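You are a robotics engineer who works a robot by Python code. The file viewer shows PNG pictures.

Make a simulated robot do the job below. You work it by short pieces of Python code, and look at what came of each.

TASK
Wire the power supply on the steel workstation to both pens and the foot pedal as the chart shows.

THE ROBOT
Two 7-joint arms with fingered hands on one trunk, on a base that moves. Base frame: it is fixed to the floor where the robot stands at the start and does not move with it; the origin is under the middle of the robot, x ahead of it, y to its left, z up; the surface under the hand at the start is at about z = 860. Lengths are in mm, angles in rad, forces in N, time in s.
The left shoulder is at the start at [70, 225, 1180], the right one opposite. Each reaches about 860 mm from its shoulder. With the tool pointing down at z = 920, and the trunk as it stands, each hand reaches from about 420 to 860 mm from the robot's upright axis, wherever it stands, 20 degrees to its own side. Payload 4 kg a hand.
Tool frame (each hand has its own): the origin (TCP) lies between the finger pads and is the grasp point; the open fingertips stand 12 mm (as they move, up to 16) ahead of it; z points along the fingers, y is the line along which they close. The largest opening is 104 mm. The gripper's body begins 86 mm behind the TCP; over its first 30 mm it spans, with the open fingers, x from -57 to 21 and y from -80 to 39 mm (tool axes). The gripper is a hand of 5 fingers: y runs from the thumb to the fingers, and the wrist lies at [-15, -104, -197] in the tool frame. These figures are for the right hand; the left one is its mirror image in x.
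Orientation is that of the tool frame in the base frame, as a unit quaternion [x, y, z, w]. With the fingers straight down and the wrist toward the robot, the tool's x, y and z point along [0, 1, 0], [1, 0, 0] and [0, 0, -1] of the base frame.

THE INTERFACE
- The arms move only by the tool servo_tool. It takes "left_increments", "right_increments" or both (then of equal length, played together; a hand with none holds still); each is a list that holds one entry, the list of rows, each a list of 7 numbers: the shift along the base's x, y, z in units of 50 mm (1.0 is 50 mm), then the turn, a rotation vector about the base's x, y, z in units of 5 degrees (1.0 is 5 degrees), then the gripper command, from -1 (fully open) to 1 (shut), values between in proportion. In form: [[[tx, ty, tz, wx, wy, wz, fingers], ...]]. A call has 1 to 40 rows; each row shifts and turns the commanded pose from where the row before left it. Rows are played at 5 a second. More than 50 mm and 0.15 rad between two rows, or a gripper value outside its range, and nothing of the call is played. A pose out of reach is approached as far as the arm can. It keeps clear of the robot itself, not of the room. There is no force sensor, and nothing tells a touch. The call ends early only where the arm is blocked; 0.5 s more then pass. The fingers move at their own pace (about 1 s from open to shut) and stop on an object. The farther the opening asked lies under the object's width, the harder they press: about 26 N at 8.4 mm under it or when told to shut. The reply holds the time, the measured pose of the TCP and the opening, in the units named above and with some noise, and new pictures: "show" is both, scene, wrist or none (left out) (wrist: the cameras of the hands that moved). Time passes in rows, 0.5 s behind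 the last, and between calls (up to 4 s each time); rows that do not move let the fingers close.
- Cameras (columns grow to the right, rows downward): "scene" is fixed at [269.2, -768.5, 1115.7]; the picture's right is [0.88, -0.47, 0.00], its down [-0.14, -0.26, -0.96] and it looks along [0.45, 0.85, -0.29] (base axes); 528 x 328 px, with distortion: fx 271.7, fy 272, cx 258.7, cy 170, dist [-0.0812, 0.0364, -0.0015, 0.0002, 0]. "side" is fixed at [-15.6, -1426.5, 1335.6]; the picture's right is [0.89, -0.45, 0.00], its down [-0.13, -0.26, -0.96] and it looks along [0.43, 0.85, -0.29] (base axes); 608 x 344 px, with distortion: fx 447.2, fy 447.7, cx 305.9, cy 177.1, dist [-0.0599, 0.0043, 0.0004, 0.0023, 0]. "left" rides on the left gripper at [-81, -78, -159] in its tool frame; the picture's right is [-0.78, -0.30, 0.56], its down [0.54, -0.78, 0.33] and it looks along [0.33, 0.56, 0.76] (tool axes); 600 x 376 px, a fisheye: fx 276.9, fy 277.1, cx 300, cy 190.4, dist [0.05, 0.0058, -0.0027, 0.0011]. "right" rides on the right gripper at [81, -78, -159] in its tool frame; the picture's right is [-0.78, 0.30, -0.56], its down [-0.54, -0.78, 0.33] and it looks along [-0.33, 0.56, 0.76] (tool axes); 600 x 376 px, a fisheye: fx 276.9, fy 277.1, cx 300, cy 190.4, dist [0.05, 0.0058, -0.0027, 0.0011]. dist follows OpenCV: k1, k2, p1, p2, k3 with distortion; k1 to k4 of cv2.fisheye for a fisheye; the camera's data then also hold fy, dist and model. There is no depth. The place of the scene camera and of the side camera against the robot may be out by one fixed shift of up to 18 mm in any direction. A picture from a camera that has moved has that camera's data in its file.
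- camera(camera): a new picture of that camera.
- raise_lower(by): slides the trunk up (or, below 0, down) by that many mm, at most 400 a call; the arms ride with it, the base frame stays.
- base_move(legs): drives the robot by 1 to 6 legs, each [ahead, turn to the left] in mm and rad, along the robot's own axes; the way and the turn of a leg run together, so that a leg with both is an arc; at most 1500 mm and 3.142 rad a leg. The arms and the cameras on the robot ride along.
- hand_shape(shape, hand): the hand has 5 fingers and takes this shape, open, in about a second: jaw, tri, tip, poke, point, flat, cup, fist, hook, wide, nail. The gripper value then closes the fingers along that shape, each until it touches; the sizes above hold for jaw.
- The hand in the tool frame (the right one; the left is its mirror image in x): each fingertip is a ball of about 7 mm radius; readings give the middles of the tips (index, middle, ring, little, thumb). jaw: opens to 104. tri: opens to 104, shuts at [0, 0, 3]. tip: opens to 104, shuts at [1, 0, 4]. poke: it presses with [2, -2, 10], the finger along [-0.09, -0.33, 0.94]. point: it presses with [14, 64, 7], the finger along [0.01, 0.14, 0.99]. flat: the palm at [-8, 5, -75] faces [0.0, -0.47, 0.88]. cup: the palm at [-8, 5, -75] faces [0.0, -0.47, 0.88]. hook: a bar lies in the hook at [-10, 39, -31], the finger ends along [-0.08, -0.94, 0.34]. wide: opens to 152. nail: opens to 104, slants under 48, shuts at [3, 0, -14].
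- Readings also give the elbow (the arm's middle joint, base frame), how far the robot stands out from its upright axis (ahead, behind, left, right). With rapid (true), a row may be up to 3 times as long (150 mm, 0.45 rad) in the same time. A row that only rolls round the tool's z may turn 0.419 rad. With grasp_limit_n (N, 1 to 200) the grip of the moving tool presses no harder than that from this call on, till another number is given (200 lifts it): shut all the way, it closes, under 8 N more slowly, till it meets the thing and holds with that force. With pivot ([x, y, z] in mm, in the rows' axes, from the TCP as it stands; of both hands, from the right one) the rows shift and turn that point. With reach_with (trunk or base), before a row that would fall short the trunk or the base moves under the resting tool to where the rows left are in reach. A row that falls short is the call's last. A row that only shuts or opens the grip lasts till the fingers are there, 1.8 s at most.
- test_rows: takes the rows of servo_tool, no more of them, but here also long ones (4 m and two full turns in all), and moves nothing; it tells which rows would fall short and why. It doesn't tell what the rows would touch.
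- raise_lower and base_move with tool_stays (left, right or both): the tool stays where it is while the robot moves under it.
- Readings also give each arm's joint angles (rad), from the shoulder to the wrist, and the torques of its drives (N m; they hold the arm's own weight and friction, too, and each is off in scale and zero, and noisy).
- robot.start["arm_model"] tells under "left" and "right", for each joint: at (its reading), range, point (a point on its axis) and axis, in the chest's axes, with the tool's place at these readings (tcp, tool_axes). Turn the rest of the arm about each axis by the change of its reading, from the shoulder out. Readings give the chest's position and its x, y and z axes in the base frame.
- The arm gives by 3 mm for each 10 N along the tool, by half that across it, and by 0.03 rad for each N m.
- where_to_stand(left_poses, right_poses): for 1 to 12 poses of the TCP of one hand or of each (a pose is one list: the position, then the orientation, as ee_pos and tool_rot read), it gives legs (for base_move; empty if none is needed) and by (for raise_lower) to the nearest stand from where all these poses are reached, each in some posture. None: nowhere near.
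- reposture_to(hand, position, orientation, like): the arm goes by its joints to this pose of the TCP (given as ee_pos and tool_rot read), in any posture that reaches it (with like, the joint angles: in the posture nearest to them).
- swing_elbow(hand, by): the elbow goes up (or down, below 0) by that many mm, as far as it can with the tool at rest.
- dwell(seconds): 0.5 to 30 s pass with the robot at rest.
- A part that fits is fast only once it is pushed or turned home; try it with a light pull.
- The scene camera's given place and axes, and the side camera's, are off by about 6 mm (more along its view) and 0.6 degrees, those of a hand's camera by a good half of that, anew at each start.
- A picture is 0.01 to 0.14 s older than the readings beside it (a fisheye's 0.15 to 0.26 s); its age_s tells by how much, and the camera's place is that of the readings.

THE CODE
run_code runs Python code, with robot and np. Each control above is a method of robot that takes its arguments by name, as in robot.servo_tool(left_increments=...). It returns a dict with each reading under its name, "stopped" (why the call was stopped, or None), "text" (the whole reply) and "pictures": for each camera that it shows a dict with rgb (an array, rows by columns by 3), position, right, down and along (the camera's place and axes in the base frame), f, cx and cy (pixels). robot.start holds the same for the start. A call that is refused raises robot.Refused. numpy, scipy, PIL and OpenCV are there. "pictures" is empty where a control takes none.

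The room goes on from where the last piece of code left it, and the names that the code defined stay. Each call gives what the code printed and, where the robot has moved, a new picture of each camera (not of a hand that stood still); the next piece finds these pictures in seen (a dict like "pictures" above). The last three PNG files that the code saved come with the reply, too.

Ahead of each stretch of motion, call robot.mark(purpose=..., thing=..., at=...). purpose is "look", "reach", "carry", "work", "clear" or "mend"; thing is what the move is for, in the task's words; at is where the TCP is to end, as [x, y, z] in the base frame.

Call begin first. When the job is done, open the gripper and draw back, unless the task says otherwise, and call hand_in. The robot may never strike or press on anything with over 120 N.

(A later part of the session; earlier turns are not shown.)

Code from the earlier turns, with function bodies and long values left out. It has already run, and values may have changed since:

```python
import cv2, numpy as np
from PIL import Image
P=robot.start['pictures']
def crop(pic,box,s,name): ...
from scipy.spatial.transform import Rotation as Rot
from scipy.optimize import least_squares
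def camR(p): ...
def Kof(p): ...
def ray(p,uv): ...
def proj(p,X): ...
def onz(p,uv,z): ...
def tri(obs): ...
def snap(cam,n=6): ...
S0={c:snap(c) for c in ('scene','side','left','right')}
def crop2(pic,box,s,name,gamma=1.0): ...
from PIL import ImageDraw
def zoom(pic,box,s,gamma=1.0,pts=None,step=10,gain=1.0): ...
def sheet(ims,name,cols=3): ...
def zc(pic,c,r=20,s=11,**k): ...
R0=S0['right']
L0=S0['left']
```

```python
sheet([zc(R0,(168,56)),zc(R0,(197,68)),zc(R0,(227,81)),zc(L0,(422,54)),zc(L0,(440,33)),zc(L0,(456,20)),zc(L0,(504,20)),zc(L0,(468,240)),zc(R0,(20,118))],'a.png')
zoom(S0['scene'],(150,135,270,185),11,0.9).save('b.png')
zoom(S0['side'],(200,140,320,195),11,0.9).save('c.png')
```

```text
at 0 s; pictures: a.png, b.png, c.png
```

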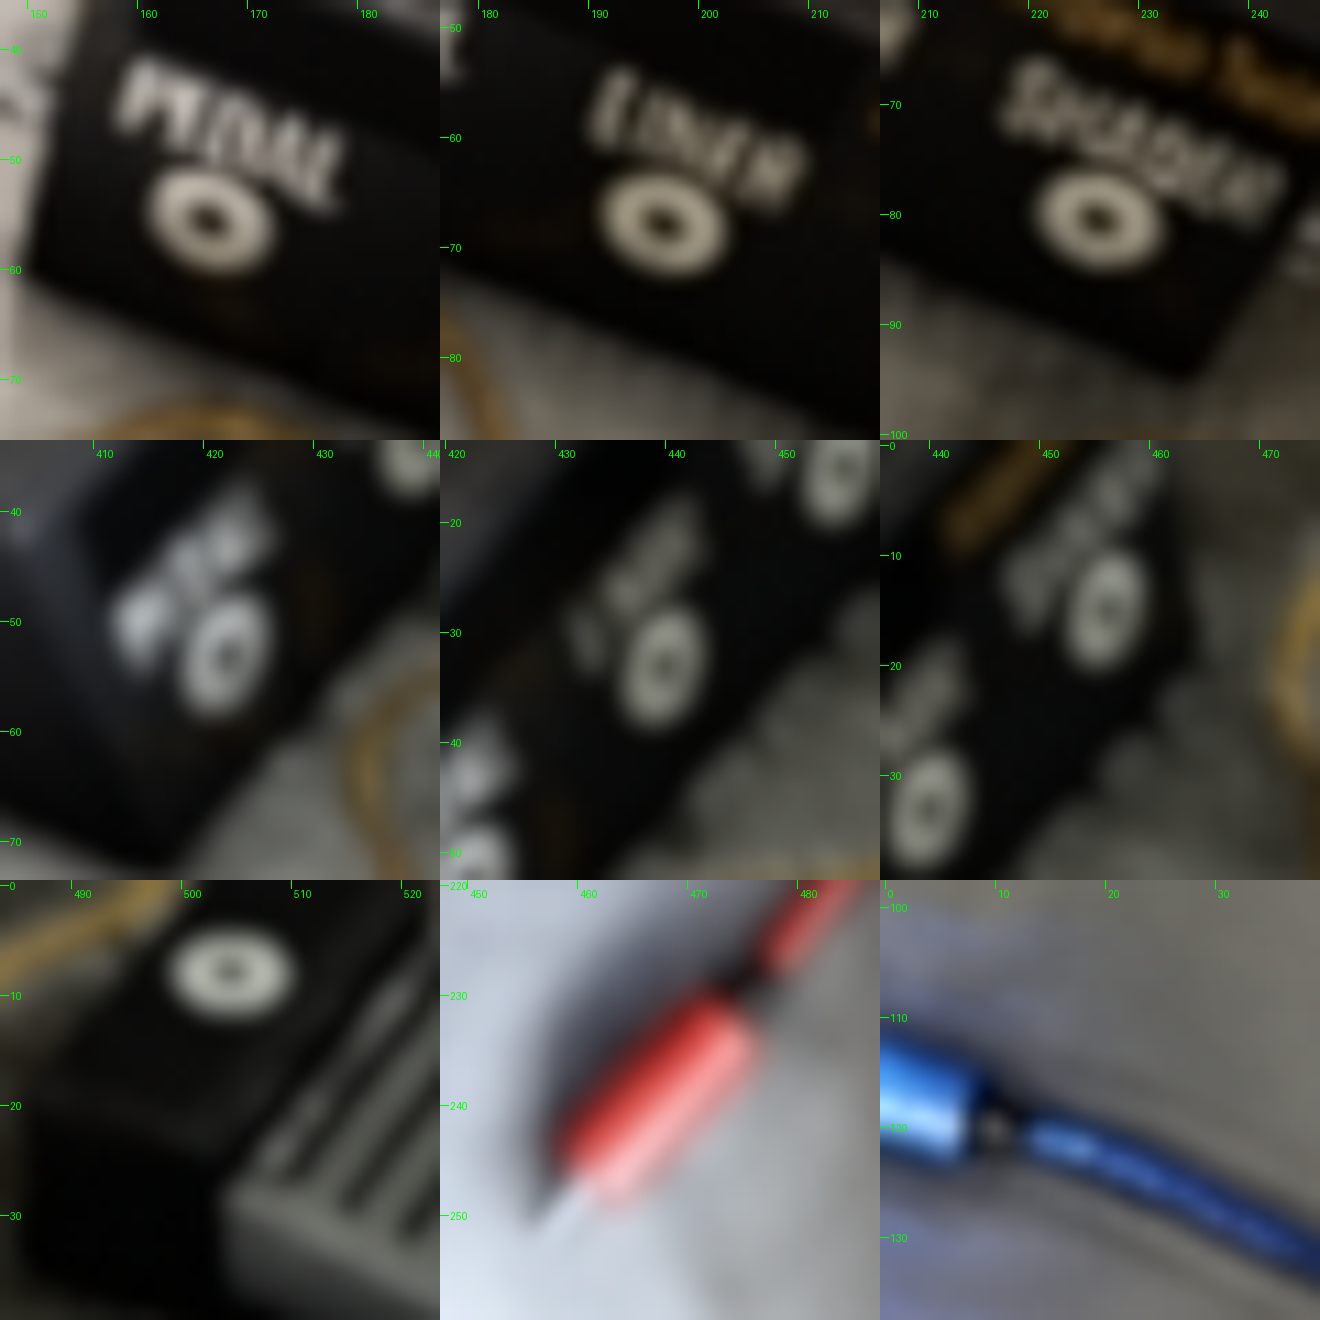

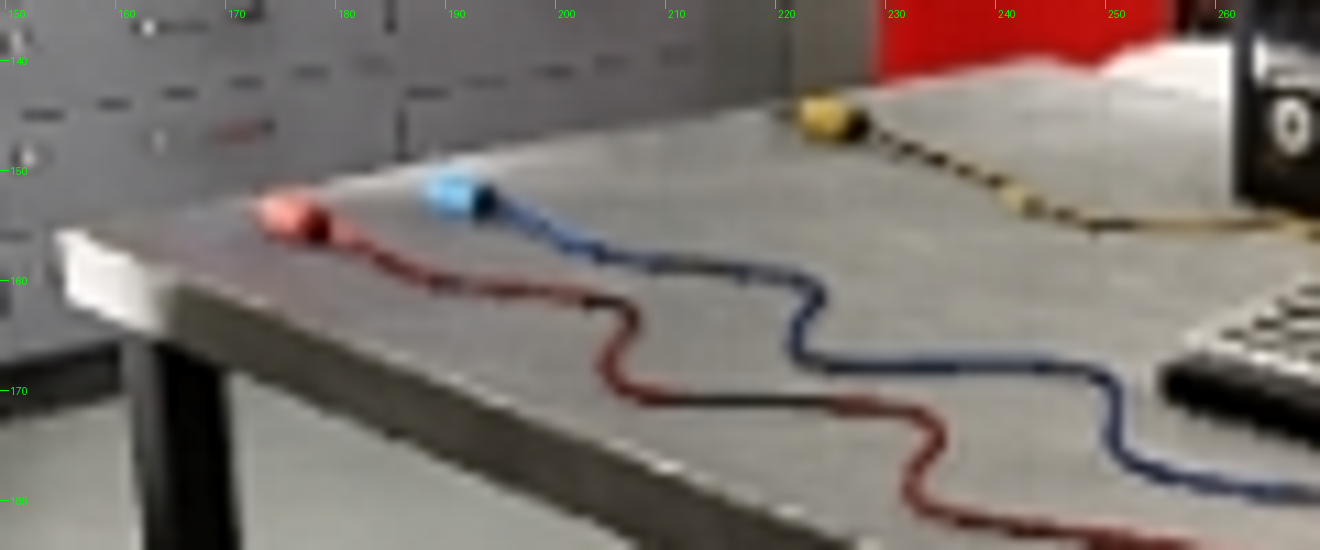

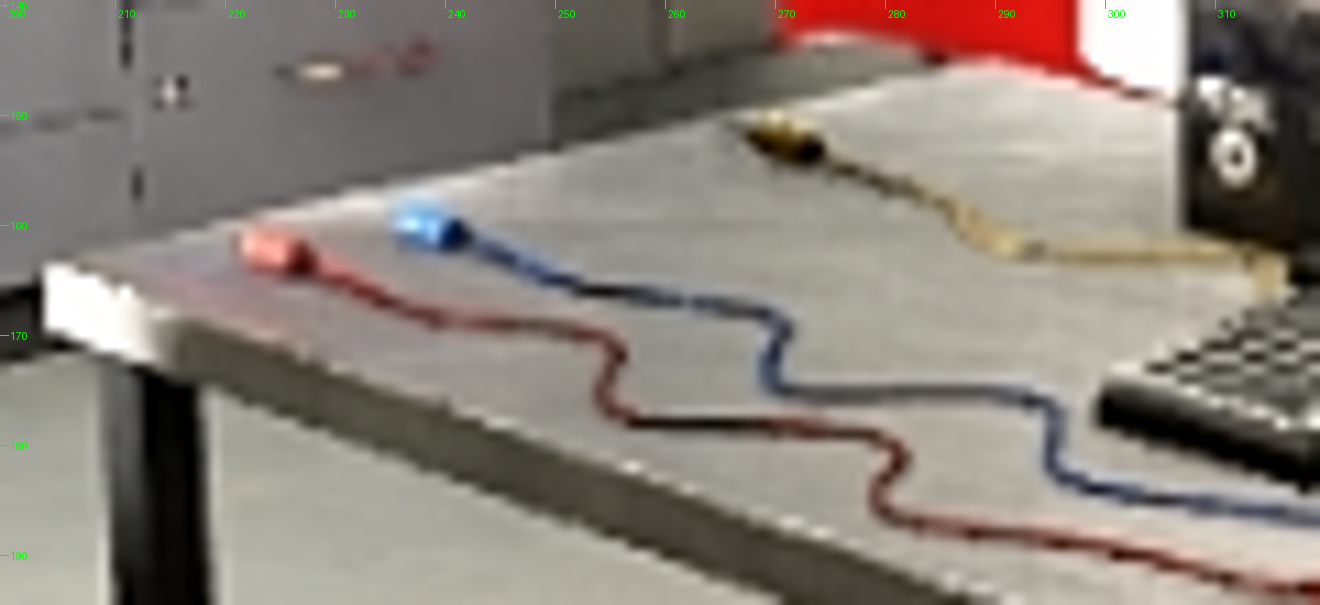

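```python
O0={'right':dict(sP=(166.6,55.6),sL=(196.9,67.9),sS=(226.5,80.5),ped=(245.3,121.2),gold=(310.8,67.3),teal=(342.2,85.7),yJ=(53.1,39.7),yR=(306.7,139.5),bJ=(305.9,214.4),rJ=(299.2,244.7)),
'left':dict(sP=(422,53),sL=(439.7,33),sS=(456,15),ped=(504.5,8),yJ=(366.8,150.3),bR=(441.7,207.9),rR=(467.2,239.2),c1=(458.6,302.9)),
'scene':dict(sP=(266.95,145.9),sL=(279,148.2),sS=(292,151),ped=(289,155.3),yR=(338.4,172.7),bJ=(306.5,187.2),rJ=(288.3,192.2),gold=(337,132.2),teal=(360.6,135.5),rR=(176.1,154.2),bR=(191.1,152.1),yJ=(225,145.2),c1=(154.7,155.6)),
'side':dict(sP=(311.7,153.75),sL=(322.7,156.4),sS=(334.25,159.25),ped=(329.5,163.9),yR=(371.25,179.5),bJ=(338.9,190.9),rJ=(323.7,194.75),gold=(373.7,142.6),teal=(392.5,146.2),rR=(224.6,162.3),bR=(238.4,160),yJ=(270.9,152.2),c1=(203.6,163.7))}
def corr(p,c):
    # c: shift in camera axes (3), rotvec in camera axes (3)
    q=dict(p); R=camR(p); R2=R@Rot.from_rotvec(c[3:6]).as_matrix()
    q['position']=np.array(p['position'])+R@c[:3]; q['right'],q['down'],q['along']=R2.T
    return q
names=sorted({n for c in O0 for n in O0[c]}); cams=list(O0)
X0={n:tri([(S0[c],O0[c][n]) for c in cams if n in O0[c]]) for n in names}
for n in names: print(n,X0[n])
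def res(x):
    r=[]
    for i,c in enumerate(cams):
        cc=x[6*i:6*i+6]; q=corr(S0[c],cc)
        for n,uv in O0[c].items():
            j=names.index(n); r+=list((proj(q,x[24+3*j:27+3*j])-uv)/0.4)
        r+=list(cc[:3]/(2.5 if c in('left','right') else 10))+list(cc[3:]/(0.004 if c in('left','right') else 0.007))
    return np.array(r)
sol=least_squares(res,np.r_[np.zeros(24),np.concatenate([X0[n][0] for n in names])],x_scale='jac')
CC={c:sol.x[6*i:6*i+6] for i,c in enumerate(cams)}
W={n:sol.x[24+3*j:27+3*j] for j,n in enumerate(names)}
print(sol.cost)
for c in cams: print(c,CC[c][:3],np.degrees(CC[c][3:]))
for n in names: print(n,W[n])
```

```text
bJ (array([ 693.46, -244.18,  867.16]), [array([ 2.8, -3. ]), array([1.9, 0.5]), array([-3.4,  1.2])])
bR (array([529.08, 284.46, 869.88]), [array([-1.2, -4.5]), array([1.6, 0.4]), array([-3.2,  0.2])])
c1 (array([394.52, 330.19, 861.74]), [array([-0.5, -5.2]), array([1.7, 0.3]), array([-3.4, -0.3])])
gold (array([934.98, -90.86, 971.55]), [array([ 2.5, -2.8]), array([1.8, 0.5]), array([-2.6,  1.3])])
ped (array([764.2 , -53.21, 902.02]), [array([ 4.9, -0.9]), array([-3. , -1.4]), array([1.1, 0.7]), array([-3.8,  1.3])])
rJ (array([ 630.9 , -252.39,  867.03]), [array([ 3.4, -3.6]), array([2. , 0.8]), array([-4.,  1.])])
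rR (array([467.79, 276.26, 870.21]), [array([-1.1, -5. ]), array([1.6, 0.4]), array([-3.3,  0. ])])
sL (array([811.13,  82.72, 894.64]), [array([ 4.8, -1.1]), array([-2.5, -1. ]), array([1. , 0.6]), array([-3.5,  1. ])])
sP (array([792.78, 142.54, 894.5 ]), [array([ 4.9, -1.1]), array([-2.4, -1.2]), array([1. , 0.5]), array([-3.6,  1. ])])
sS (array([829.45,  22.85, 894.21]), [array([ 4.5, -0.8]), array([-2.6, -1. ]), array([1.1, 0.6]), array([-3.5,  1.2])])
teal (array([ 959.26, -172.59,  971.78]), [array([ 2.1, -2.5]), array([2. , 0.3]), array([-2.6,  1.5])])
yJ (array([693.67, 341.63, 870.69]), [array([ 4.5, -1.7]), array([-1.5, -2. ]), array([1.1, 0.5]), array([-3.8,  0.5])])
yR (array([ 862.12, -185.62,  865.22]), [array([ 2.4, -2.7]), array([1.8, 0.5]), array([-3. ,  1.3])])
5.246148200601483
right [2.41 0.26 0.67] [-0.02  0.05  0.08]
left [-0.86  1.05  0.85] [-0.14 -0.08 -0.13]
scene [-4.63  1.64  2.82] [-0.04  0.12 -0.26]
side [-11.81   0.56   2.53] [-0.1  -0.32  0.22]
bJ [ 684.19 -242.74  868.56]
bR [522.1  288.89 867.71]
c1 [387.2  334.75 858.2 ]
gold [920.   -92.24 973.36]
ped [757.37 -49.86 902.24]
rJ [ 622.11 -250.77  868.01]
rR [460.83 280.58 867.56]
sL [803.99  85.2  894.8 ]
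sP [785.91 144.72 894.5 ]
sS [822.16  25.65 894.55]
teal [ 944.35 -172.62  973.53]
yJ [688.27 344.06 869.35]
yR [ 849.87 -185.22  867.53]
at 0 s; pictures: none, as the robot has not moved
```

```python
C0={c:corr(S0[c],CC[c]) for c in cams}
def ortho(p,z,xr,yr,s=1.5,gamma=0.8,step=50):
    # picture: up = +x, right = -y
    xs=np.arange(xr[1],xr[0],-1/s); ys=np.arange(yr[1],yr[0],-1/s)
    Y,X=np.meshgrid(ys,xs); uv=proj(p,np.c_[X.ravel(),Y.ravel(),np.full(X.size,z)]).astype(np.float32)
    a=cv2.remap(np.asarray(p['rgb'],np.float32),uv[:,0].reshape(X.shape),uv[:,1].reshape(X.shape),cv2.INTER_CUBIC)
    im=Image.fromarray((255*np.clip(a/255,0,1)**gamma).astype(np.uint8)); d=ImageDraw.Draw(im)
    for x in range(int(np.ceil(xr[0]/step)*step),int(xr[1]),step):
        for y in range(int(np.ceil(yr[0]/step)*step),int(yr[1]),step):
            u=(yr[1]-y)*s;v=(xr[1]-x)*s; d.ellipse([u-1,v-1,u+1,v+1],fill=(0,255,0))
        d.text((0,(xr[1]-x)*s-5),str(x),fill=(0,255,0))
    for y in range(int(np.ceil(yr[0]/step)*step),int(yr[1]),step): d.text(((yr[1]-y)*s-8,0),str(y),fill=(0,255,0))
    return im
ortho(C0['right'],864,(350,1080),(-380,520),1.5).save('a.png')
ortho(C0['left'],864,(350,1080),(-380,520),1.5).save('b.png')
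```

```text
at 0 s; pictures: a.png, b.png
```

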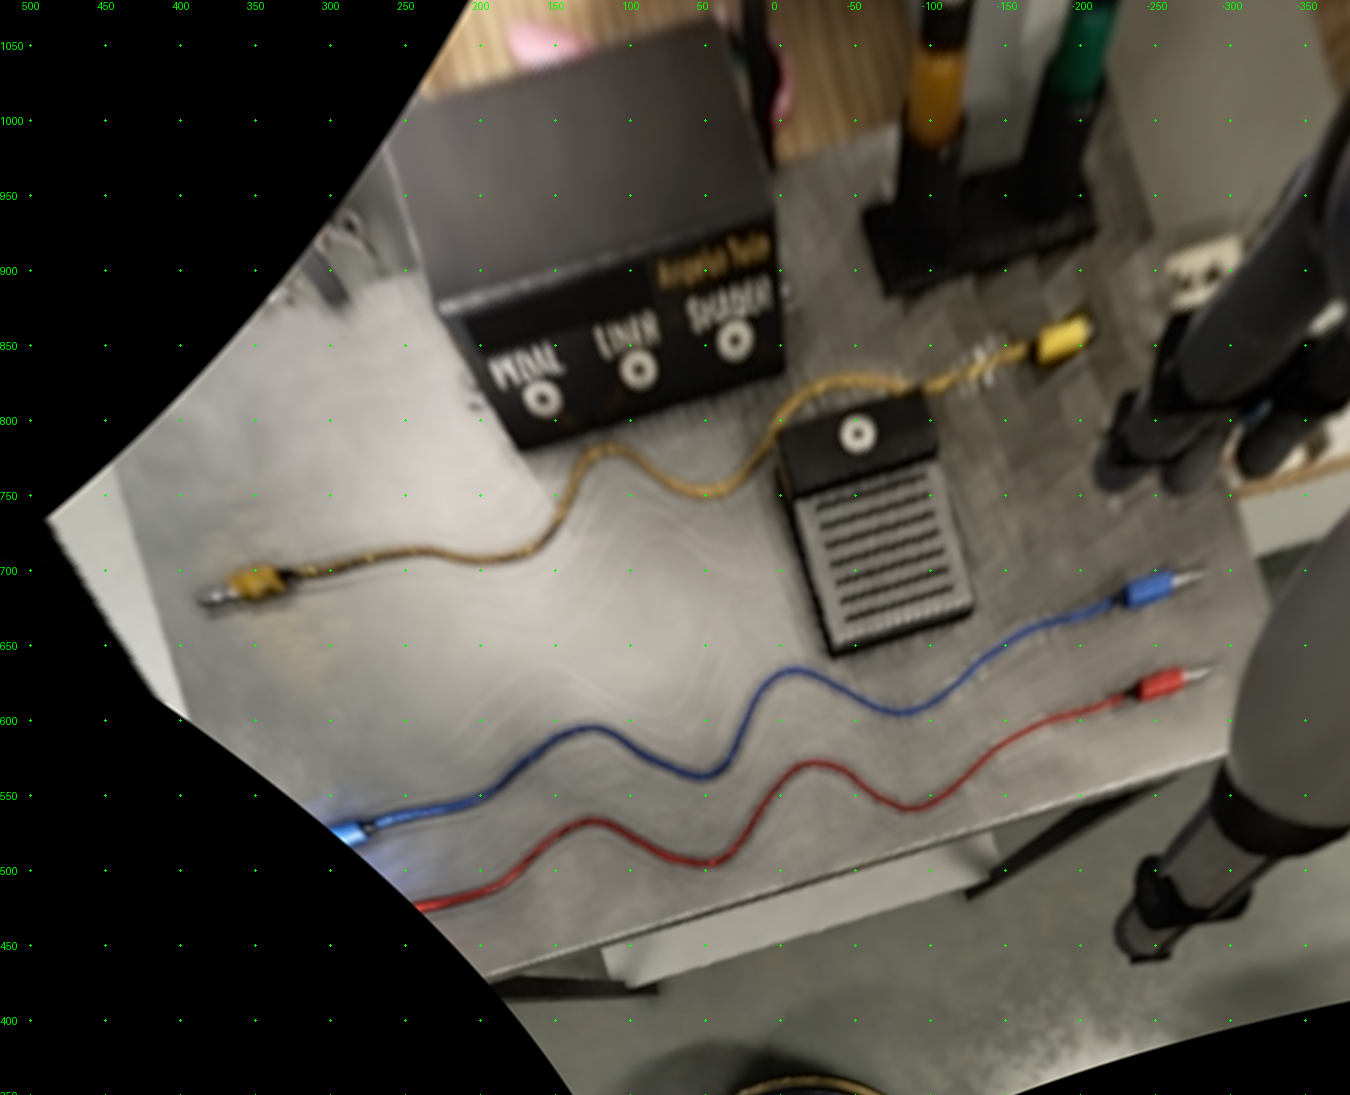

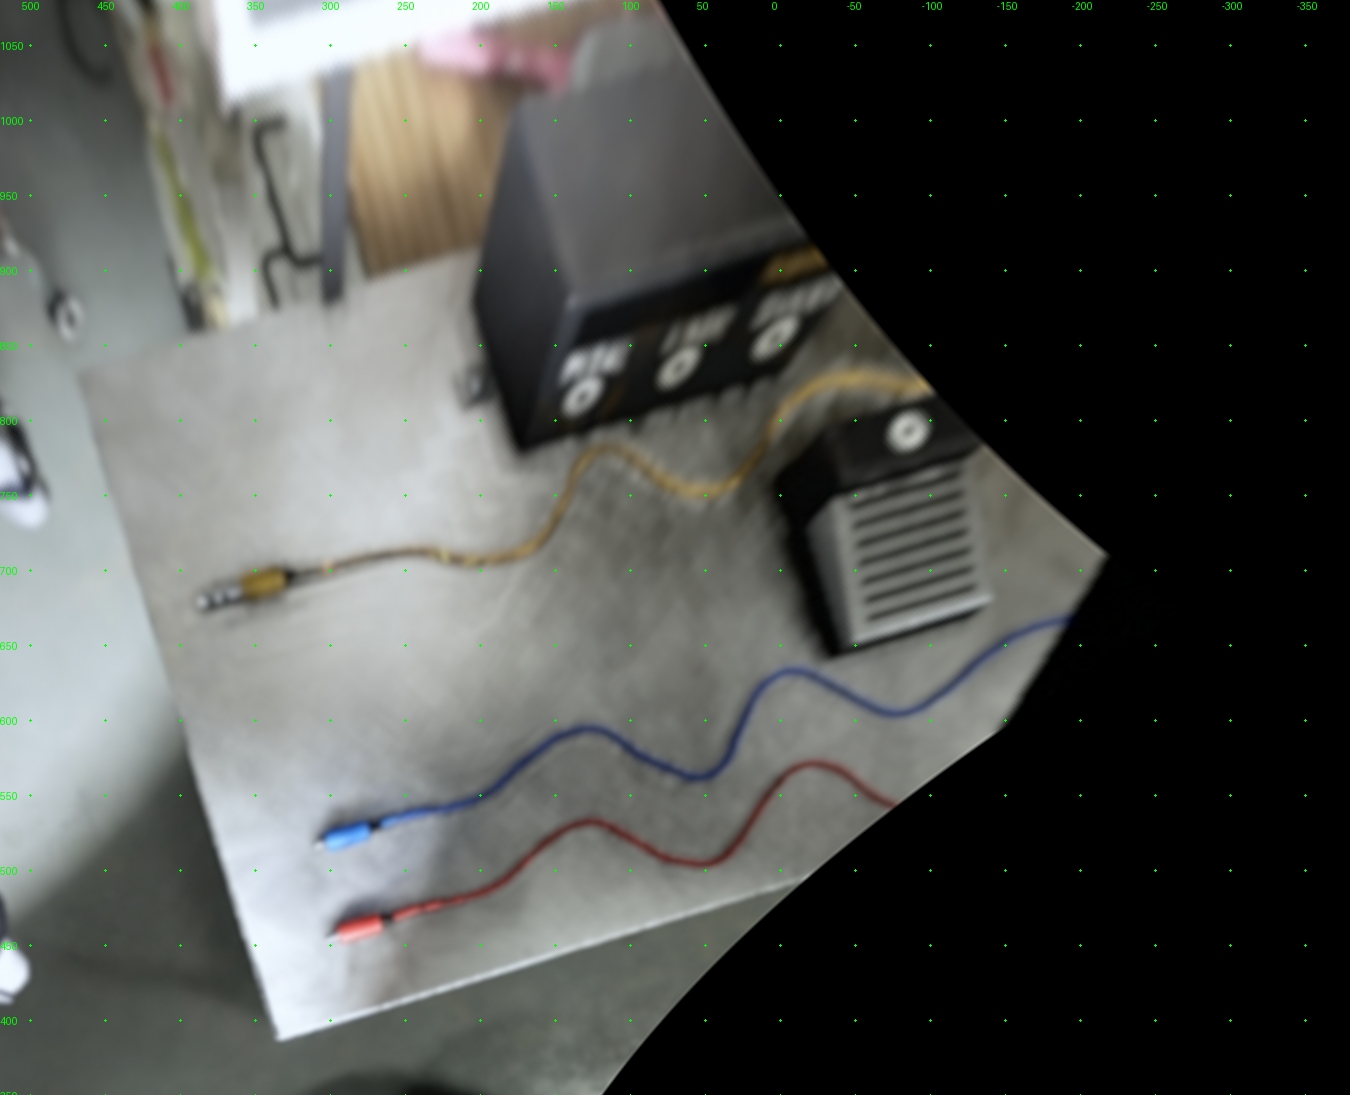

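```python
zoom(S0['scene'],(240,0,528,328),4,0.8,step=20).save('a.png')
zoom(S0['side'],(290,0,608,344),3.8,0.8,step=20).save('b.png')
zoom(S0['right'],(130,0,600,300),3,0.6,step=20).save('c.png')
```

```text
at 0 s; pictures: a.png, b.png, c.png
```

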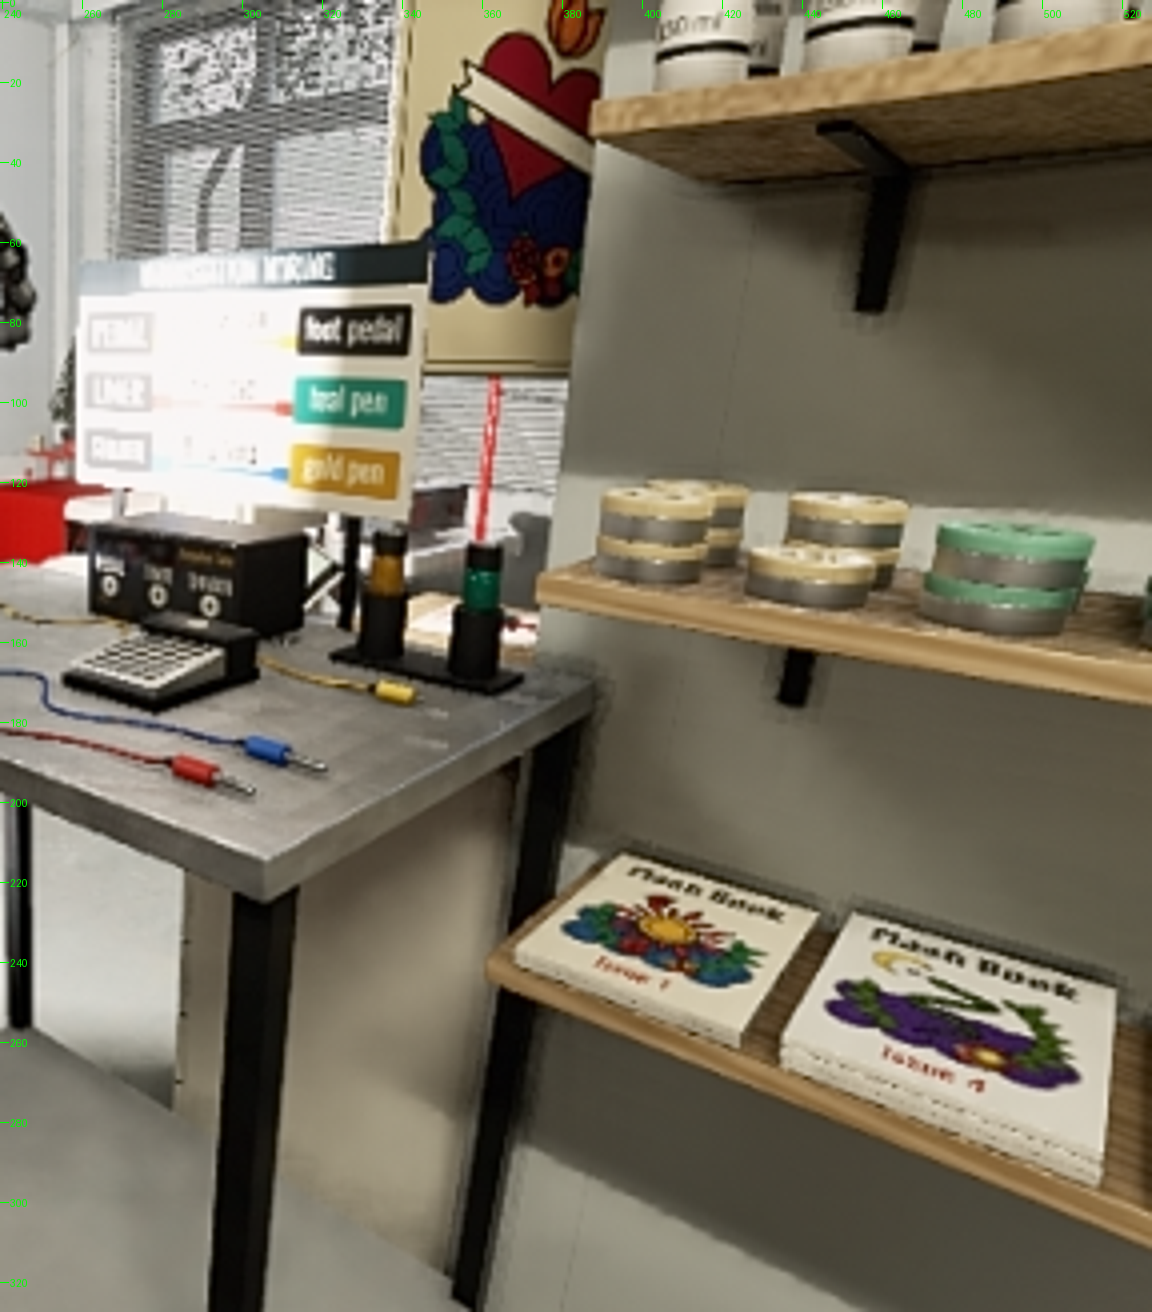

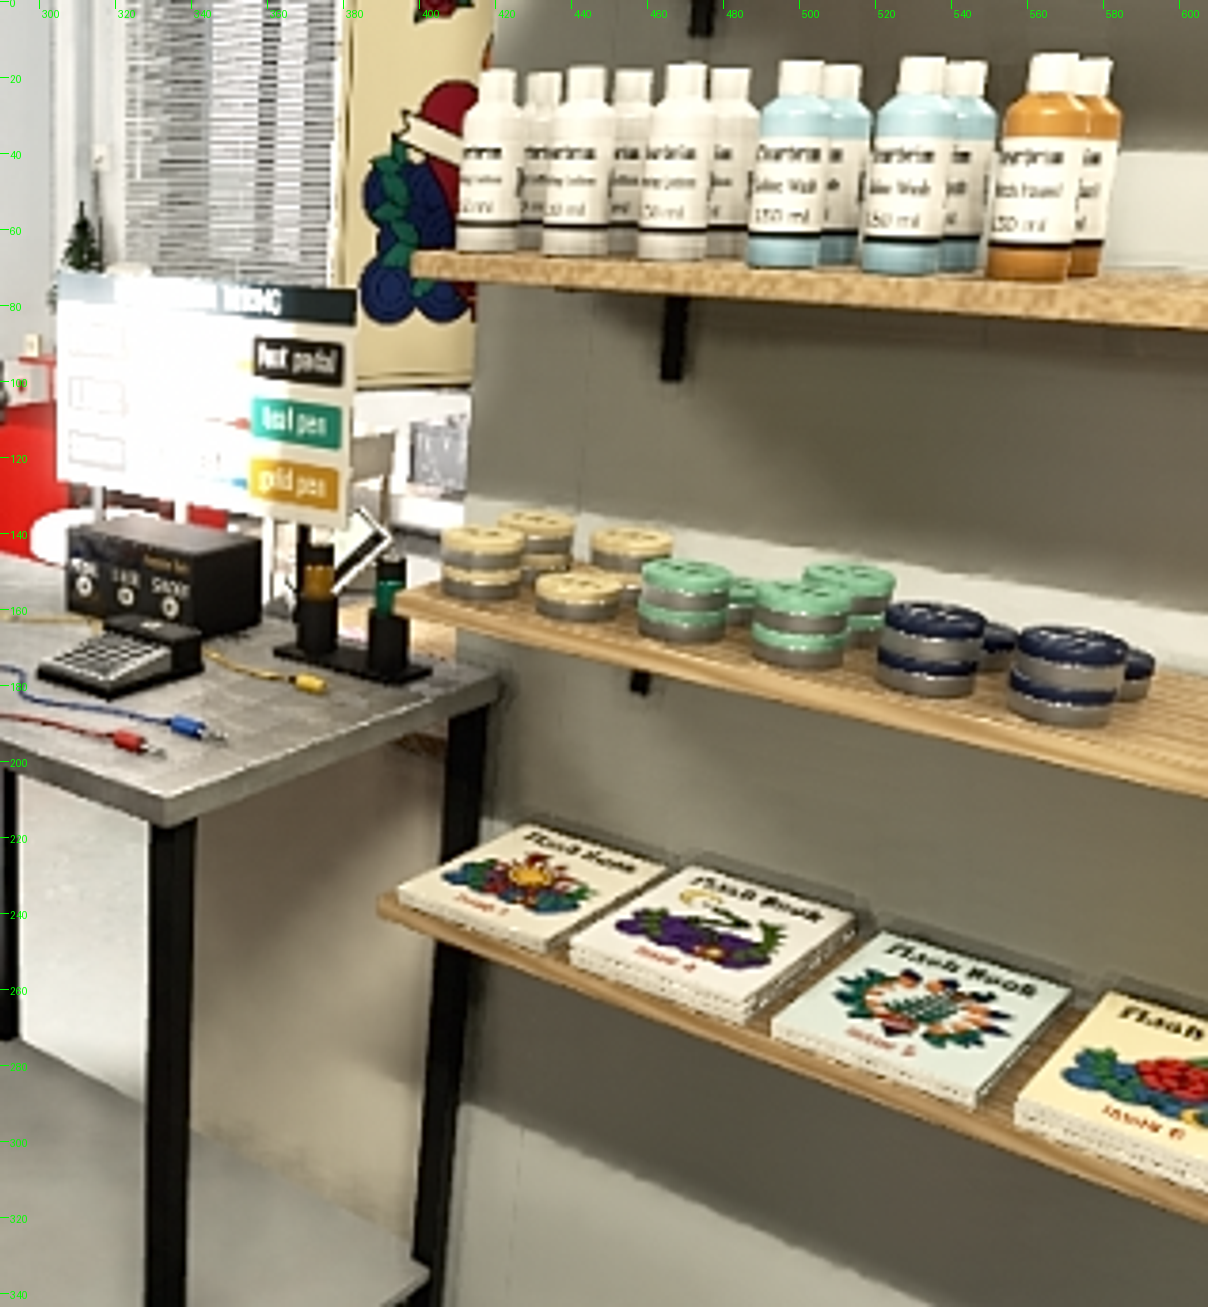

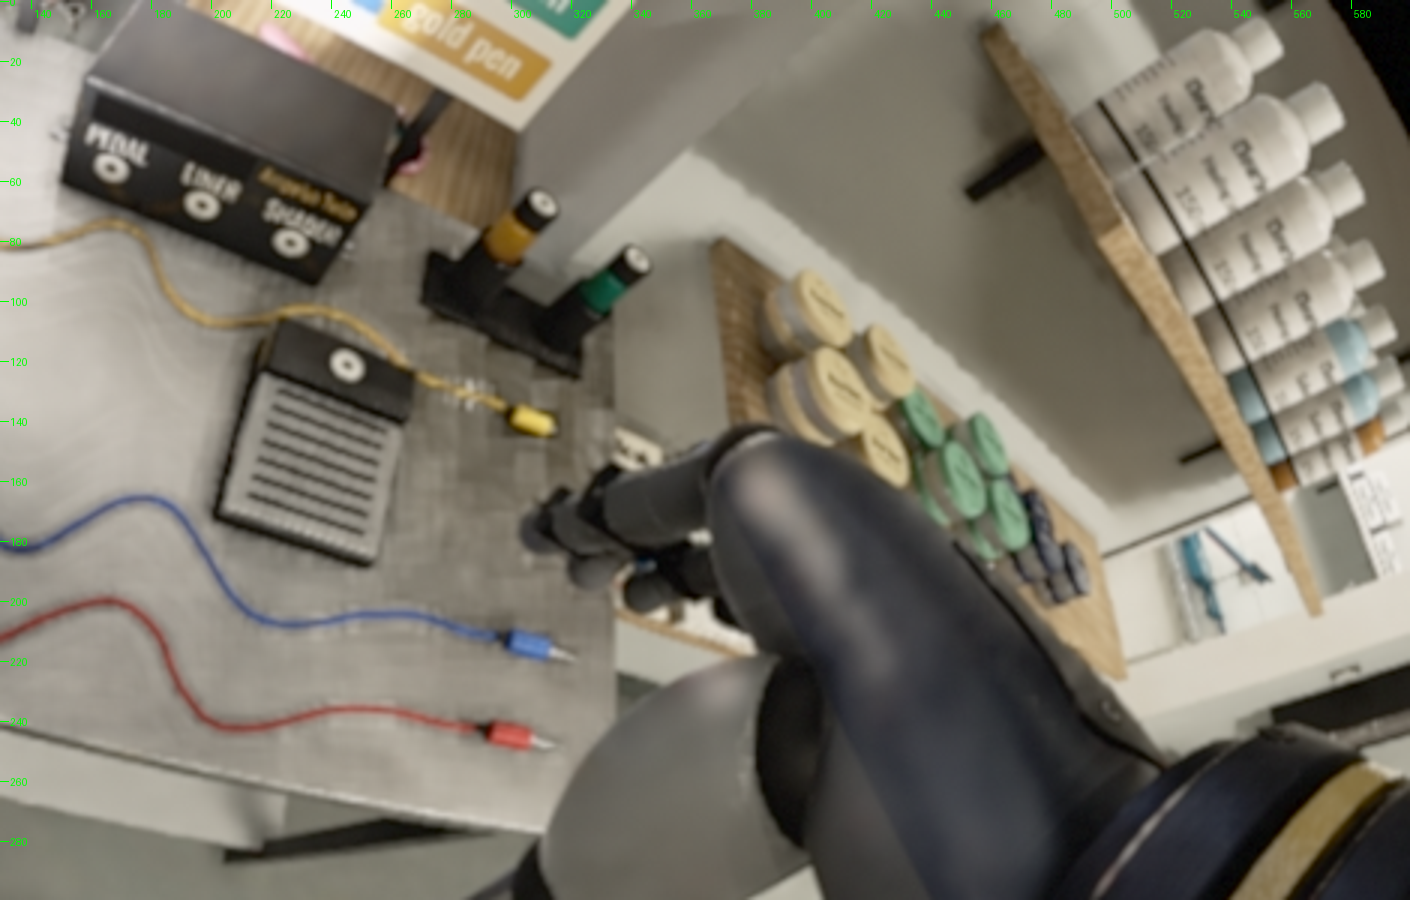

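```python
ang=np.radians(16.9); F=np.array([np.cos(ang),np.sin(ang),0]); LV=np.array([-np.sin(ang),np.cos(ang),0]); UP=np.array([0,0,1.])
TT=np.array([F,LV,UP]).T
uv_=lambda X:(np.array(X)@TT)
xy_=lambda U:(TT@np.array(U,float))
sc=lambda X,Y:(240+X/4-.5,Y/4-.5); sd=lambda X,Y:(290+X/3.8-.5,Y/3.8-.5); rr=lambda X,Y:(130+X/3-.5,Y/3-.5)
for n,o in dict(shelf_top=[(C0['scene'],sc(594,102)),(C0['side'],sd(412,254)),(C0['right'],rr(1120,228))],
  shelf_mid=[(C0['scene'],sc(539,575)),(C0['side'],sd(394,595))],
  chartBR=[(C0['scene'],sc(407,522)),(C0['side'],sd(346,529)),(C0['right'],rr(519,131))],
  chartTR=[(C0['scene'],sc(431,241)),(C0['side'],sd(356,291))],
  chartBL=[(C0['scene'],sc(77,480)),(C0['side'],sd(57,477)),(C0['left'],(304.5,72.5))],
  psuTR=[(C0['scene'],(298.8,136)),(C0['side'],(340.5,145.5)),(C0['right'],(250,68.5))],
  tabNR=[(C0['scene'],sc(268,862)),(C0['side'],sd(166,797))]).items():
    X,e=tri(o); print(n,X,uv_(X),e)
print('midshelf back',uv_(onz(C0['right'],rr(722,238),990)))
print('tab far right',uv_(onz(C0['scene'],sc(598,680),860)))
for n in names: print(n,uv_(W[n]))
print('pedal',[uv_(onz(C0['right'],rr(*p),902)) for p in [(278,320),(416,374),(405,424),(262,370)]],[uv_(onz(C0['right'],rr(*p),860)) for p in [(215,518),(372,567)]])
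AM=robot.start['arm_model']
def fk(hand,q,full=False):
    m=AM[hand]; R=np.eye(3); t=np.zeros(3); pts=[];axs=[]
    for i in range(7):
        a=np.array(m['axis'][i]);a=a/np.linalg.norm(a); p=np.array(m['point'][i])
        pts.append(R@p+t); axs.append(R@a)
        Ri=Rot.from_rotvec(a*(q[i]-m['at'][i])).as_matrix()
        t=R@(p-Ri@p)+t; R=R@Ri
    P=R@np.array(m['tcp'])+t; Rt=R@np.array(m['tool_axes']).T
    return (P,Rt,np.array(pts),np.array(axs)) if full else (P,Rt)
for h in ('left','right'):
    P_,R_,pts,axs=fk(h,AM[h]['at'],True); print(h,(pts-P_)@R_, axs@R_, np.linalg.norm(pts[3]-pts[1]),np.linalg.norm(pts[5]-pts[3]))
```

```text
shelf_top [ 851.48 -300.37 1258.75] [ 727.39 -534.92 1258.75] [array([-0.3,  0.2]), array([0.2, 0.1]), array([ 0.4, -0.1])]
shelf_mid [ 845.42 -305.84  980.12] [ 720.   -538.4   980.12] [array([0.1, 0.3]), array([-0. , -0.2])]
chartBR [981.25 -49.43 971.96] [ 924.5  -332.55  971.96] [array([-0. , -0.3]), array([-0.1,  0.5]), array([ 0.3, -0.3])]
chartTR [ 981.65  -49.91 1208.67] [ 924.75 -333.13 1208.67] [array([-0.1, -0.1]), array([0.1, 0.1])]
chartBL [858.84 354.6  971.44] [924.83  89.62 971.44] [array([-0.4,  0.2]), array([0.1, 0.2]), array([-0.5, -1. ])]
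psuTR [830.66  -0.08 951.46] [ 794.77 -241.55  951.46] [array([-0.1,  0.3]), array([-0.6,  0.5]), array([ 1.7, -1.5])]
tabNR [ 593.85 -361.09  861.63] [ 463.23 -518.13  861.63] [array([ 0., -0.]), array([-0.,  0.])]
midshelf back [ 920.6  -519.35  990.  ]
tab far right [ 935.82 -513.7   860.  ]
bJ [ 584.07 -431.15  868.56]
bR [583.54 124.63 867.71]
c1 [467.79 207.73 858.2 ]
gold [ 853.45 -355.7   973.36]
ped [ 710.17 -267.88  902.24]
rJ [ 522.35 -420.79  868.01]
rR [522.5  134.49 867.56]
sL [ 794.04 -152.2   894.8 ]
sP [794.04 -89.99 894.5 ]
sS [ 794.11 -214.46  894.55]
teal [ 853.39 -439.69  973.53]
yJ [758.57 129.12 869.35]
yR [ 759.32 -424.28  867.53]
pedal [array([ 722.41, -219.42,  902.  ]), array([ 725.35, -313.01,  902.  ]), array([ 685.24, -310.77,  902.  ]), array([ 683.49, -218.38,  902.  ])] [array([ 606.73, -220.91,  860.  ]), array([ 607.82, -320.2 ,  860.  ])]
left [[-235.47 -399.36  -44.14]
 [-165.47 -399.29  -44.14]
 [ -74.3  -369.48  -19.66]
 [ 137.22 -285.05   24.01]
 [ 109.04 -219.29  -47.59]
 [  15.   -104.5  -197.29]
 [  14.96  -71.4  -153.29]] [[-1.   -0.    0.  ]
 [-0.    0.64 -0.77]
 [-0.92 -0.3  -0.25]
 [-0.38  0.6   0.7 ]
 [ 0.45 -0.54  0.71]
 [-0.89 -0.37  0.28]
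 [-0.   -0.6  -0.8 ]] 330.624091681172 310.66087619782445
right [[ -46.12 -427.    -54.18]
 [-116.12 -427.01  -54.17]
 [-173.64 -346.42  -54.95]
 [-293.18 -148.05  -66.1 ]
 [-206.59 -121.02 -111.  ]
 [ -15.   -104.36 -197.22]
 [ -15.    -71.27 -153.31]] [[-1.   -0.    0.  ]
 [ 0.    0.01  1.  ]
 [-0.58  0.81 -0.01]
 [-0.37 -0.28 -0.89]
 [ 0.91  0.08 -0.41]
 [ 0.32 -0.76  0.57]
 [-0.    0.6   0.8 ]] 330.6266776895053 310.6177876426268
at 0 s; pictures: none, as the robot has not moved
```

```python
def toolR(hand,a,n,th):
    a=np.array(a,float);a/=np.linalg.norm(a); n=np.array(n,float); n=n-a*(n@a); n/=np.linalg.norm(n)
    t=np.radians(th); z=np.cos(t)*n+np.sin(t)*a; i=np.cos(t)*a-np.sin(t)*n
    x=i if hand=='right' else -i
    return np.array([x,np.cross(z,x),z]).T
def Rz(a): return Rot.from_rotvec([0,0,a]).as_matrix()
def hdir(deg): return Rz(np.radians(deg))@F
def ik(hand,P,R,q0,chest,iters=60,w=0.05):
    Pc=Rz(-chest[3])@(P-np.array(chest[:3])); Rc=Rz(-chest[3])@R
    lo,hi=np.array(AM[hand]['range']).T; q=np.array(q0,float); mid=(lo+hi)/2; half=(hi-lo)/2
    for it in range(iters):
        p,r,pts,axs=fk(hand,q,True)
        e=np.r_[(Pc-p)/300,Rot.from_matrix(Rc@r.T).as_rotvec()]
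        J=np.r_[np.cross(axs,p-pts).T/300,axs.T]
        Ji=J.T@np.linalg.inv(J@J.T+1e-4*np.eye(6))
        g=-((q-mid)/half)**5/half
        dq=Ji@e+(w if it<iters-8 else 0)*(np.eye(7)-Ji@J)@g*5
        dq*=min(1,0.3/(np.abs(dq).max()+1e-9)); q=np.clip(q+dq,lo,hi)
    p,r,pts,axs=fk(hand,q,True)
    err=np.linalg.norm(Pc-p)+300*np.linalg.norm(Rot.from_matrix(Rc@r.T).as_rotvec())
    ptsW=pts@Rz(chest[3]).T+np.array(chest[:3])
    return q,err,ptsW
from scipy.spatial.transform import Slerp
def follow(hand,poses,q,P0,R0_,chest,verbose=True):
    lo,hi=np.array(AM[hand]['range']).T
    for nm,P,R in poses:
        n=int(max(np.linalg.norm(P-P0)/50,Rot.from_matrix(R@R0_.T).magnitude()/0.15))+1
        sl=Slerp([0,1],Rot.from_matrix([R0_,R])); worst=0; mm=9
        for k in range(1,n+1):
            q,err,pts=ik(hand,P0+(P-P0)*k/n,sl(k/n).as_matrix(),q,chest,14); worst=max(worst,err); mm=min(mm,np.min(np.minimum(q-lo,hi-q)))
        if verbose: print(f'{nm:8s} err {err:5.1f} worst {worst:5.1f} marg {mm:4.2f}',q,'elb',uv_(pts[3]).round(),'wr',uv_(pts[5]).round())
        P0,R0_=P,R
    return q
def pose(r,h): return np.array(r[h+'_ee_pos'],float),Rot.from_quat(r[h+'_tool_rot']).as_matrix()
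th=30
def seqs(th=30,psiP=0,psiG=-30,psiT=-35):
  Rs=[('yJ',W['yJ'],toolR('right',LV,-UP,th)),('sP',W['sP']-45*F,toolR('right',F,-UP,th)),
    ('rR',W['rR'],toolR('right',LV,-UP,th)),('teal',W['teal']+25*UP,toolR('right',-UP,hdir(psiT),th)),
    ('bR',W['bR'],toolR('right',LV,-UP,th)),('gold',W['gold']+25*UP,toolR('right',-UP,hdir(psiG),th))]
  Ls=[('bJ',W['bJ'],toolR('left',-LV,-UP,th)),('sS',W['sS']-45*F,toolR('left',F,-UP,th)),
    ('rJ',W['rJ'],toolR('left',-LV,-UP,th)),('sL',W['sL']-45*F,toolR('left',F,-UP,th)),
    ('yR',W['yR'],toolR('left',-LV,-UP,th)),('ped',W['ped']+25*UP,toolR('left',-UP,hdir(psiP),th))]
  return Rs,Ls
Rs,Ls=seqs()
for chest in ([0,0,1180,0],list(xy_([120,-150,1180]))+[ang]):
    print(chest)
    for h,s in (('right',Rs),('left',Ls)):
        P0,R0_=pose(robot.start,h); P0=Rz(chest[3])@(P0-[0,0,1180])+chest[:3]; R0_=Rz(chest[3])@R0_
        follow(h,s,AM[h]['at'],P0,R0_,chest)
```

```text
[0, 0, 1180, 0]
yJ       err 285.5 worst 285.5 marg 0.00 [ 1.21 -0.28 -1.64  0.33 -1.72  0.59 -2.41] elb [ 312. -214. 1069.] wr [ 594. -129.  969.]
sP       err 284.7 worst 298.6 marg 0.00 [ 1.35 -0.4  -1.94  0.03 -2.18  1.32 -0.8 ] elb [ 319. -180. 1109.] wr [ 623. -153. 1050.]
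rR       err 1021.1 worst 2137.4 marg 0.00 [ 2.97 -0.4  -0.88  0.03 -1.2   1.84 -3.  ] elb [  80. -110. 1476.] wr [ 167.  -16. 1759.]
teal     err 1260.9 worst 1319.2 marg 0.00 [ 2.97 -0.4  -0.99  0.03 -1.34  2.01 -3.  ] elb [  82. -109. 1475.] wr [ 168.  -16. 1758.]
bR       err 1021.5 worst 1190.1 marg 0.00 [ 2.97 -0.4  -0.9   0.03 -1.27  2.01 -3.  ] elb [  81. -110. 1475.] wr [ 167.  -16. 1759.]
gold     err 1282.3 worst 1282.3 marg 0.00 [ 2.97 -0.4  -0.82  0.03 -1.22  1.99 -3.  ] elb [  79. -111. 1476.] wr [ 167.  -17. 1759.]
bJ       err  85.8 worst  85.8 marg 0.00 [ 1.22 -0.4  -1.36  0.39  0.53 -0.79  1.62] elb [ 357.  -27. 1083.] wr [ 515. -288. 1023.]
sS       err 127.4 worst 177.1 marg 0.00 [ 1.33 -0.26 -1.39  0.39  0.42 -1.75  2.67] elb [ 394.    7. 1108.] wr [ 589. -231. 1063.]
rJ       err 2162.5 worst 2215.2 marg 0.00 [ 2.95  1.5  -0.31  0.03  2.39 -2.01 -3.  ] elb [ 215.  513. 1213.] wr [ 317.  806. 1231.]
sL       err 1319.1 worst 1998.3 marg 0.00 [ 2.97 -0.4  -1.04  0.03  1.4  -1.91 -3.  ] elb [ 130.   44. 1474.] wr [ 149.  -81. 1758.]
yR       err 1522.6 worst 1578.3 marg 0.00 [ 2.97 -0.4  -0.79  0.03  1.63 -2.01 -3.  ] elb [ 127.   48. 1476.] wr [ 148.  -79. 1759.]
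ped      err 1528.8 worst 1845.5 marg 0.00 [ 2.97 -0.4  -0.79  0.03  1.56 -1.61 -3.  ] elb [ 127.   48. 1476.] wr [ 148.  -79. 1759.]
[np.float64(158.42295912665074), np.float64(-108.63777437685081), np.float64(1180.0), np.float64(0.29496064358704166)]
yJ       err   5.7 worst   5.7 marg 0.00 [ 1.3  -0.4  -1.69  0.57 -2.19  0.66 -1.68] elb [ 475. -228. 1100.] wr [ 656.   15. 1032.]
sP       err   0.0 worst   0.0 marg 0.06 [ 1.46 -0.34 -1.88  0.79 -2.13  1.75 -0.23] elb [ 492. -248. 1139.] wr [ 637.   14. 1058.]
rR       err   0.0 worst   0.0 marg 0.10 [ 1.41 -0.29 -1.92  1.56 -2.58  1.18 -0.76] elb [ 496. -263. 1125.] wr [ 418.   23. 1031.]
teal     err   0.0 worst   0.0 marg 0.05 [ 1.79  0.81 -2.11  1.58 -2.81  0.55 -2.75] elb [ 426. -603. 1221.] wr [ 660. -432. 1110.]
bR       err   0.0 worst   0.0 marg 0.13 [ 1.28 -0.19 -1.76  1.45 -2.63  1.12 -1.02] elb [ 496. -292. 1085.] wr [ 479.   13. 1031.]
gold     err   0.0 worst   0.0 marg 0.04 [ 1.79  0.67 -2.12  1.6  -2.82  0.6  -2.68] elb [ 455. -566. 1229.] wr [ 660. -364. 1110.]
bJ       err   0.0 worst   0.0 marg 0.20 [ 1.05 -0.2  -1.52  1.42  0.33 -1.22  1.87] elb [ 467.   -9. 1021.] wr [ 480. -320. 1032.]
sS       err   0.0 worst   0.0 marg 0.03 [ 1.12 -0.37 -1.17  0.76  0.1  -1.92  2.61] elb [ 464.  -61. 1055.] wr [ 638. -319. 1058.]
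rJ       err   0.0 worst   0.0 marg 0.06 [ 0.92 -0.18 -1.51  1.62  0.2  -1.39  1.89] elb [446.  -3. 986.] wr [ 418. -309. 1031.]
sL       err   0.0 worst   0.0 marg 0.00 [ 0.94 -0.22 -0.95  1.07 -0.19 -2.01  2.43] elb [ 454.  -12. 1002.] wr [ 637. -257. 1058.]
yR       err   0.0 worst   0.0 marg 0.01 [ 1.17 -0.39 -1.32  0.6   0.63 -0.75  1.33] elb [ 466.  -69. 1068.] wr [ 655. -313. 1031.]
ped      err   0.0 worst   0.0 marg 0.07 [ 1.36  0.25 -1.76  1.7   0.13 -0.77  0.21] elb [ 506.  137. 1108.] wr [ 547. -163. 1039.]
at 0 s; pictures: none, as the robot has not moved
```

```python
def pl(P,R): return [float(v) for v in P]+[float(v) for v in Rot.from_matrix(R).as_quat()]
r=robot.where_to_stand(left_poses=[pl(P,R) for n,P,R in Ls],right_poses=[pl(P,R) for n,P,R in Rs]); print(r['text'])
r=robot.where_to_stand(left_poses=[pl(P,R) for n,P,R in Ls]); print(r['text'])
r=robot.where_to_stand(right_poses=[pl(P,R) for n,P,R in Rs]); print(r['text'])
for (u,v,hd,z) in [(170,-150,0,1180),(170,-150,-22,1180),(170,-150,22,1180)]:
    chest=list(xy_([u,v,z]))+[ang+np.radians(hd)]
    print(u,v,hd,z)
    for h,s in (('right',Rs),('left',Ls)):
        if (h=='right' and hd<0) or (h=='left' and hd>0): continue
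        P0,R0_=pose(robot.start,h); P0=Rz(chest[3])@(P0-[0,0,1180])+chest[:3]; R0_=Rz(chest[3])@R0_
        follow(h,s,AM[h]['at'],P0,R0_,chest)
```

```text
legs: None
by: None
legs: [[0.0, -0.321], [237.2, 0.0], [0.0, 0.321]]
by: -100.0
legs: [[0.0, 0.464], [167.7, 0.0], [0.0, -0.202]]
by: 0.0
170 -150 0 1180
yJ       err   0.0 worst   0.0 marg 0.12 [ 1.33 -0.29 -1.74  0.93 -2.38  0.79 -1.36] elb [ 541. -263. 1102.] wr [ 654.   18. 1033.]
sP       err   0.0 worst   0.0 marg 0.13 [ 1.52 -0.28 -1.93  1.08 -2.02  1.82 -0.02] elb [ 551. -267. 1156.] wr [ 637.   14. 1058.]
rR       err   0.0 worst   0.0 marg 0.06 [ 1.4  -0.34 -1.94  1.66 -2.6   1.3  -0.66] elb [ 540. -248. 1123.] wr [ 418.   23. 1031.]
teal     err   1.5 worst   1.5 marg 0.00 [ 1.79  0.94 -2.09  1.8  -2.86  0.66 -2.75] elb [ 447. -630. 1217.] wr [ 660. -432. 1110.]
bR       err   0.0 worst   0.0 marg 0.07 [ 1.28 -0.21 -1.8   1.58 -2.67  1.24 -0.91] elb [ 543. -286. 1084.] wr [ 479.   13. 1031.]
gold     err   6.3 worst   6.3 marg 0.00 [ 1.8   0.77 -2.1   1.81 -2.86  0.73 -2.67] elb [ 484. -592. 1227.] wr [ 660. -364. 1110.]
bJ       err   0.0 worst   0.0 marg 0.14 [ 1.02 -0.2  -1.58  1.55  0.29 -1.34  1.97] elb [ 512.  -11. 1014.] wr [ 480. -320. 1032.]
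sS       err  48.6 worst  48.6 marg 0.00 [ 0.91 -0.35 -1.02  1.06 -0.19 -2.01  2.52] elb [ 488.  -53. 1002.] wr [ 637. -319. 1059.]
rJ       err   0.0 worst  41.8 marg 0.00 [ 0.62 -0.22 -1.4   1.72 -0.05 -1.52  1.7 ] elb [428. -18. 925.] wr [ 418. -309. 1031.]
sL       err   5.7 worst   5.7 marg 0.00 [ 0.64 -0.36 -0.67  1.31 -0.74 -2.01  2.14] elb [434. -52. 944.] wr [ 637. -257. 1058.]
yR       err   0.0 worst   0.0 marg 0.05 [ 1.05 -0.29 -1.27  0.95  0.42 -0.95  1.48] elb [ 513.  -36. 1030.] wr [ 655. -313. 1031.]
ped      err   0.0 worst   0.0 marg 0.16 [ 1.34  0.26 -1.78  1.87  0.08 -0.92  0.25] elb [ 554.  141. 1101.] wr [ 547. -163. 1039.]
170 -150 -22 1180
bJ       err   0.0 worst   0.0 marg 0.19 [ 0.91  0.18 -1.4   1.86  0.16 -1.56  2.04] elb [576. -29. 981.] wr [ 480. -320. 1032.]
sS       err   1.5 worst  42.8 marg 0.00 [ 0.5  -0.34 -0.28  1.53 -1.09 -2.01  2.  ] elb [ 429. -136.  918.] wr [ 638. -319. 1058.]
rJ       err   0.0 worst   0.0 marg 0.02 [ 0.25 -0.1  -0.98  1.98 -0.4  -1.6   1.44] elb [387. -48. 867.] wr [ 418. -309. 1031.]
sL       err   0.0 worst   0.0 marg 0.03 [ 0.41 -0.27 -0.21  1.72 -1.1  -1.97  1.87] elb [ 417. -108.  897.] wr [ 637. -257. 1058.]
yR       err   0.0 worst   0.0 marg 0.09 [ 0.69  0.05 -0.72  1.46  0.08 -1.25  1.32] elb [526. -47. 935.] wr [ 655. -313. 1031.]
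ped      err   0.0 worst   0.0 marg 0.33 [ 0.99  0.74 -1.44  2.18 -0.03 -1.13  0.1 ] elb [ 598.  143. 1041.] wr [ 547. -163. 1039.]
170 -150 22 1180
yJ       err   0.0 worst   0.0 marg 0.28 [ 1.31  0.29 -1.66  1.45 -2.59  1.02 -1.09] elb [ 635. -286. 1096.] wr [ 654.   18. 1033.]
sP       err   0.0 worst   0.0 marg 0.22 [ 1.68  0.21 -2.11  1.54 -1.79  1.79  0.32] elb [ 640. -258. 1206.] wr [ 637.   14. 1058.]
rR       err   0.0 worst   0.0 marg 0.27 [ 1.63 -0.09 -2.11  1.93 -2.5   1.38 -0.24] elb [ 605. -167. 1190.] wr [ 418.   23. 1031.]
teal     err   0.0 worst   0.0 marg 0.00 [ 1.6   1.64 -1.84  2.07 -2.86  0.71 -2.98] elb [ 439. -641. 1175.] wr [ 660. -432. 1110.]
bR       err   0.0 worst   0.0 marg 0.02 [ 1.31  0.19 -1.79  1.88 -2.72  1.44 -0.69] elb [ 627. -254. 1090.] wr [ 479.   13. 1031.]
gold     err  18.3 worst  18.3 marg 0.00 [ 1.68  1.47 -1.92  2.12 -2.86  0.83 -2.89] elb [ 490. -615. 1179.] wr [ 660. -364. 1110.]
at 0 s; pictures: scene, side
```

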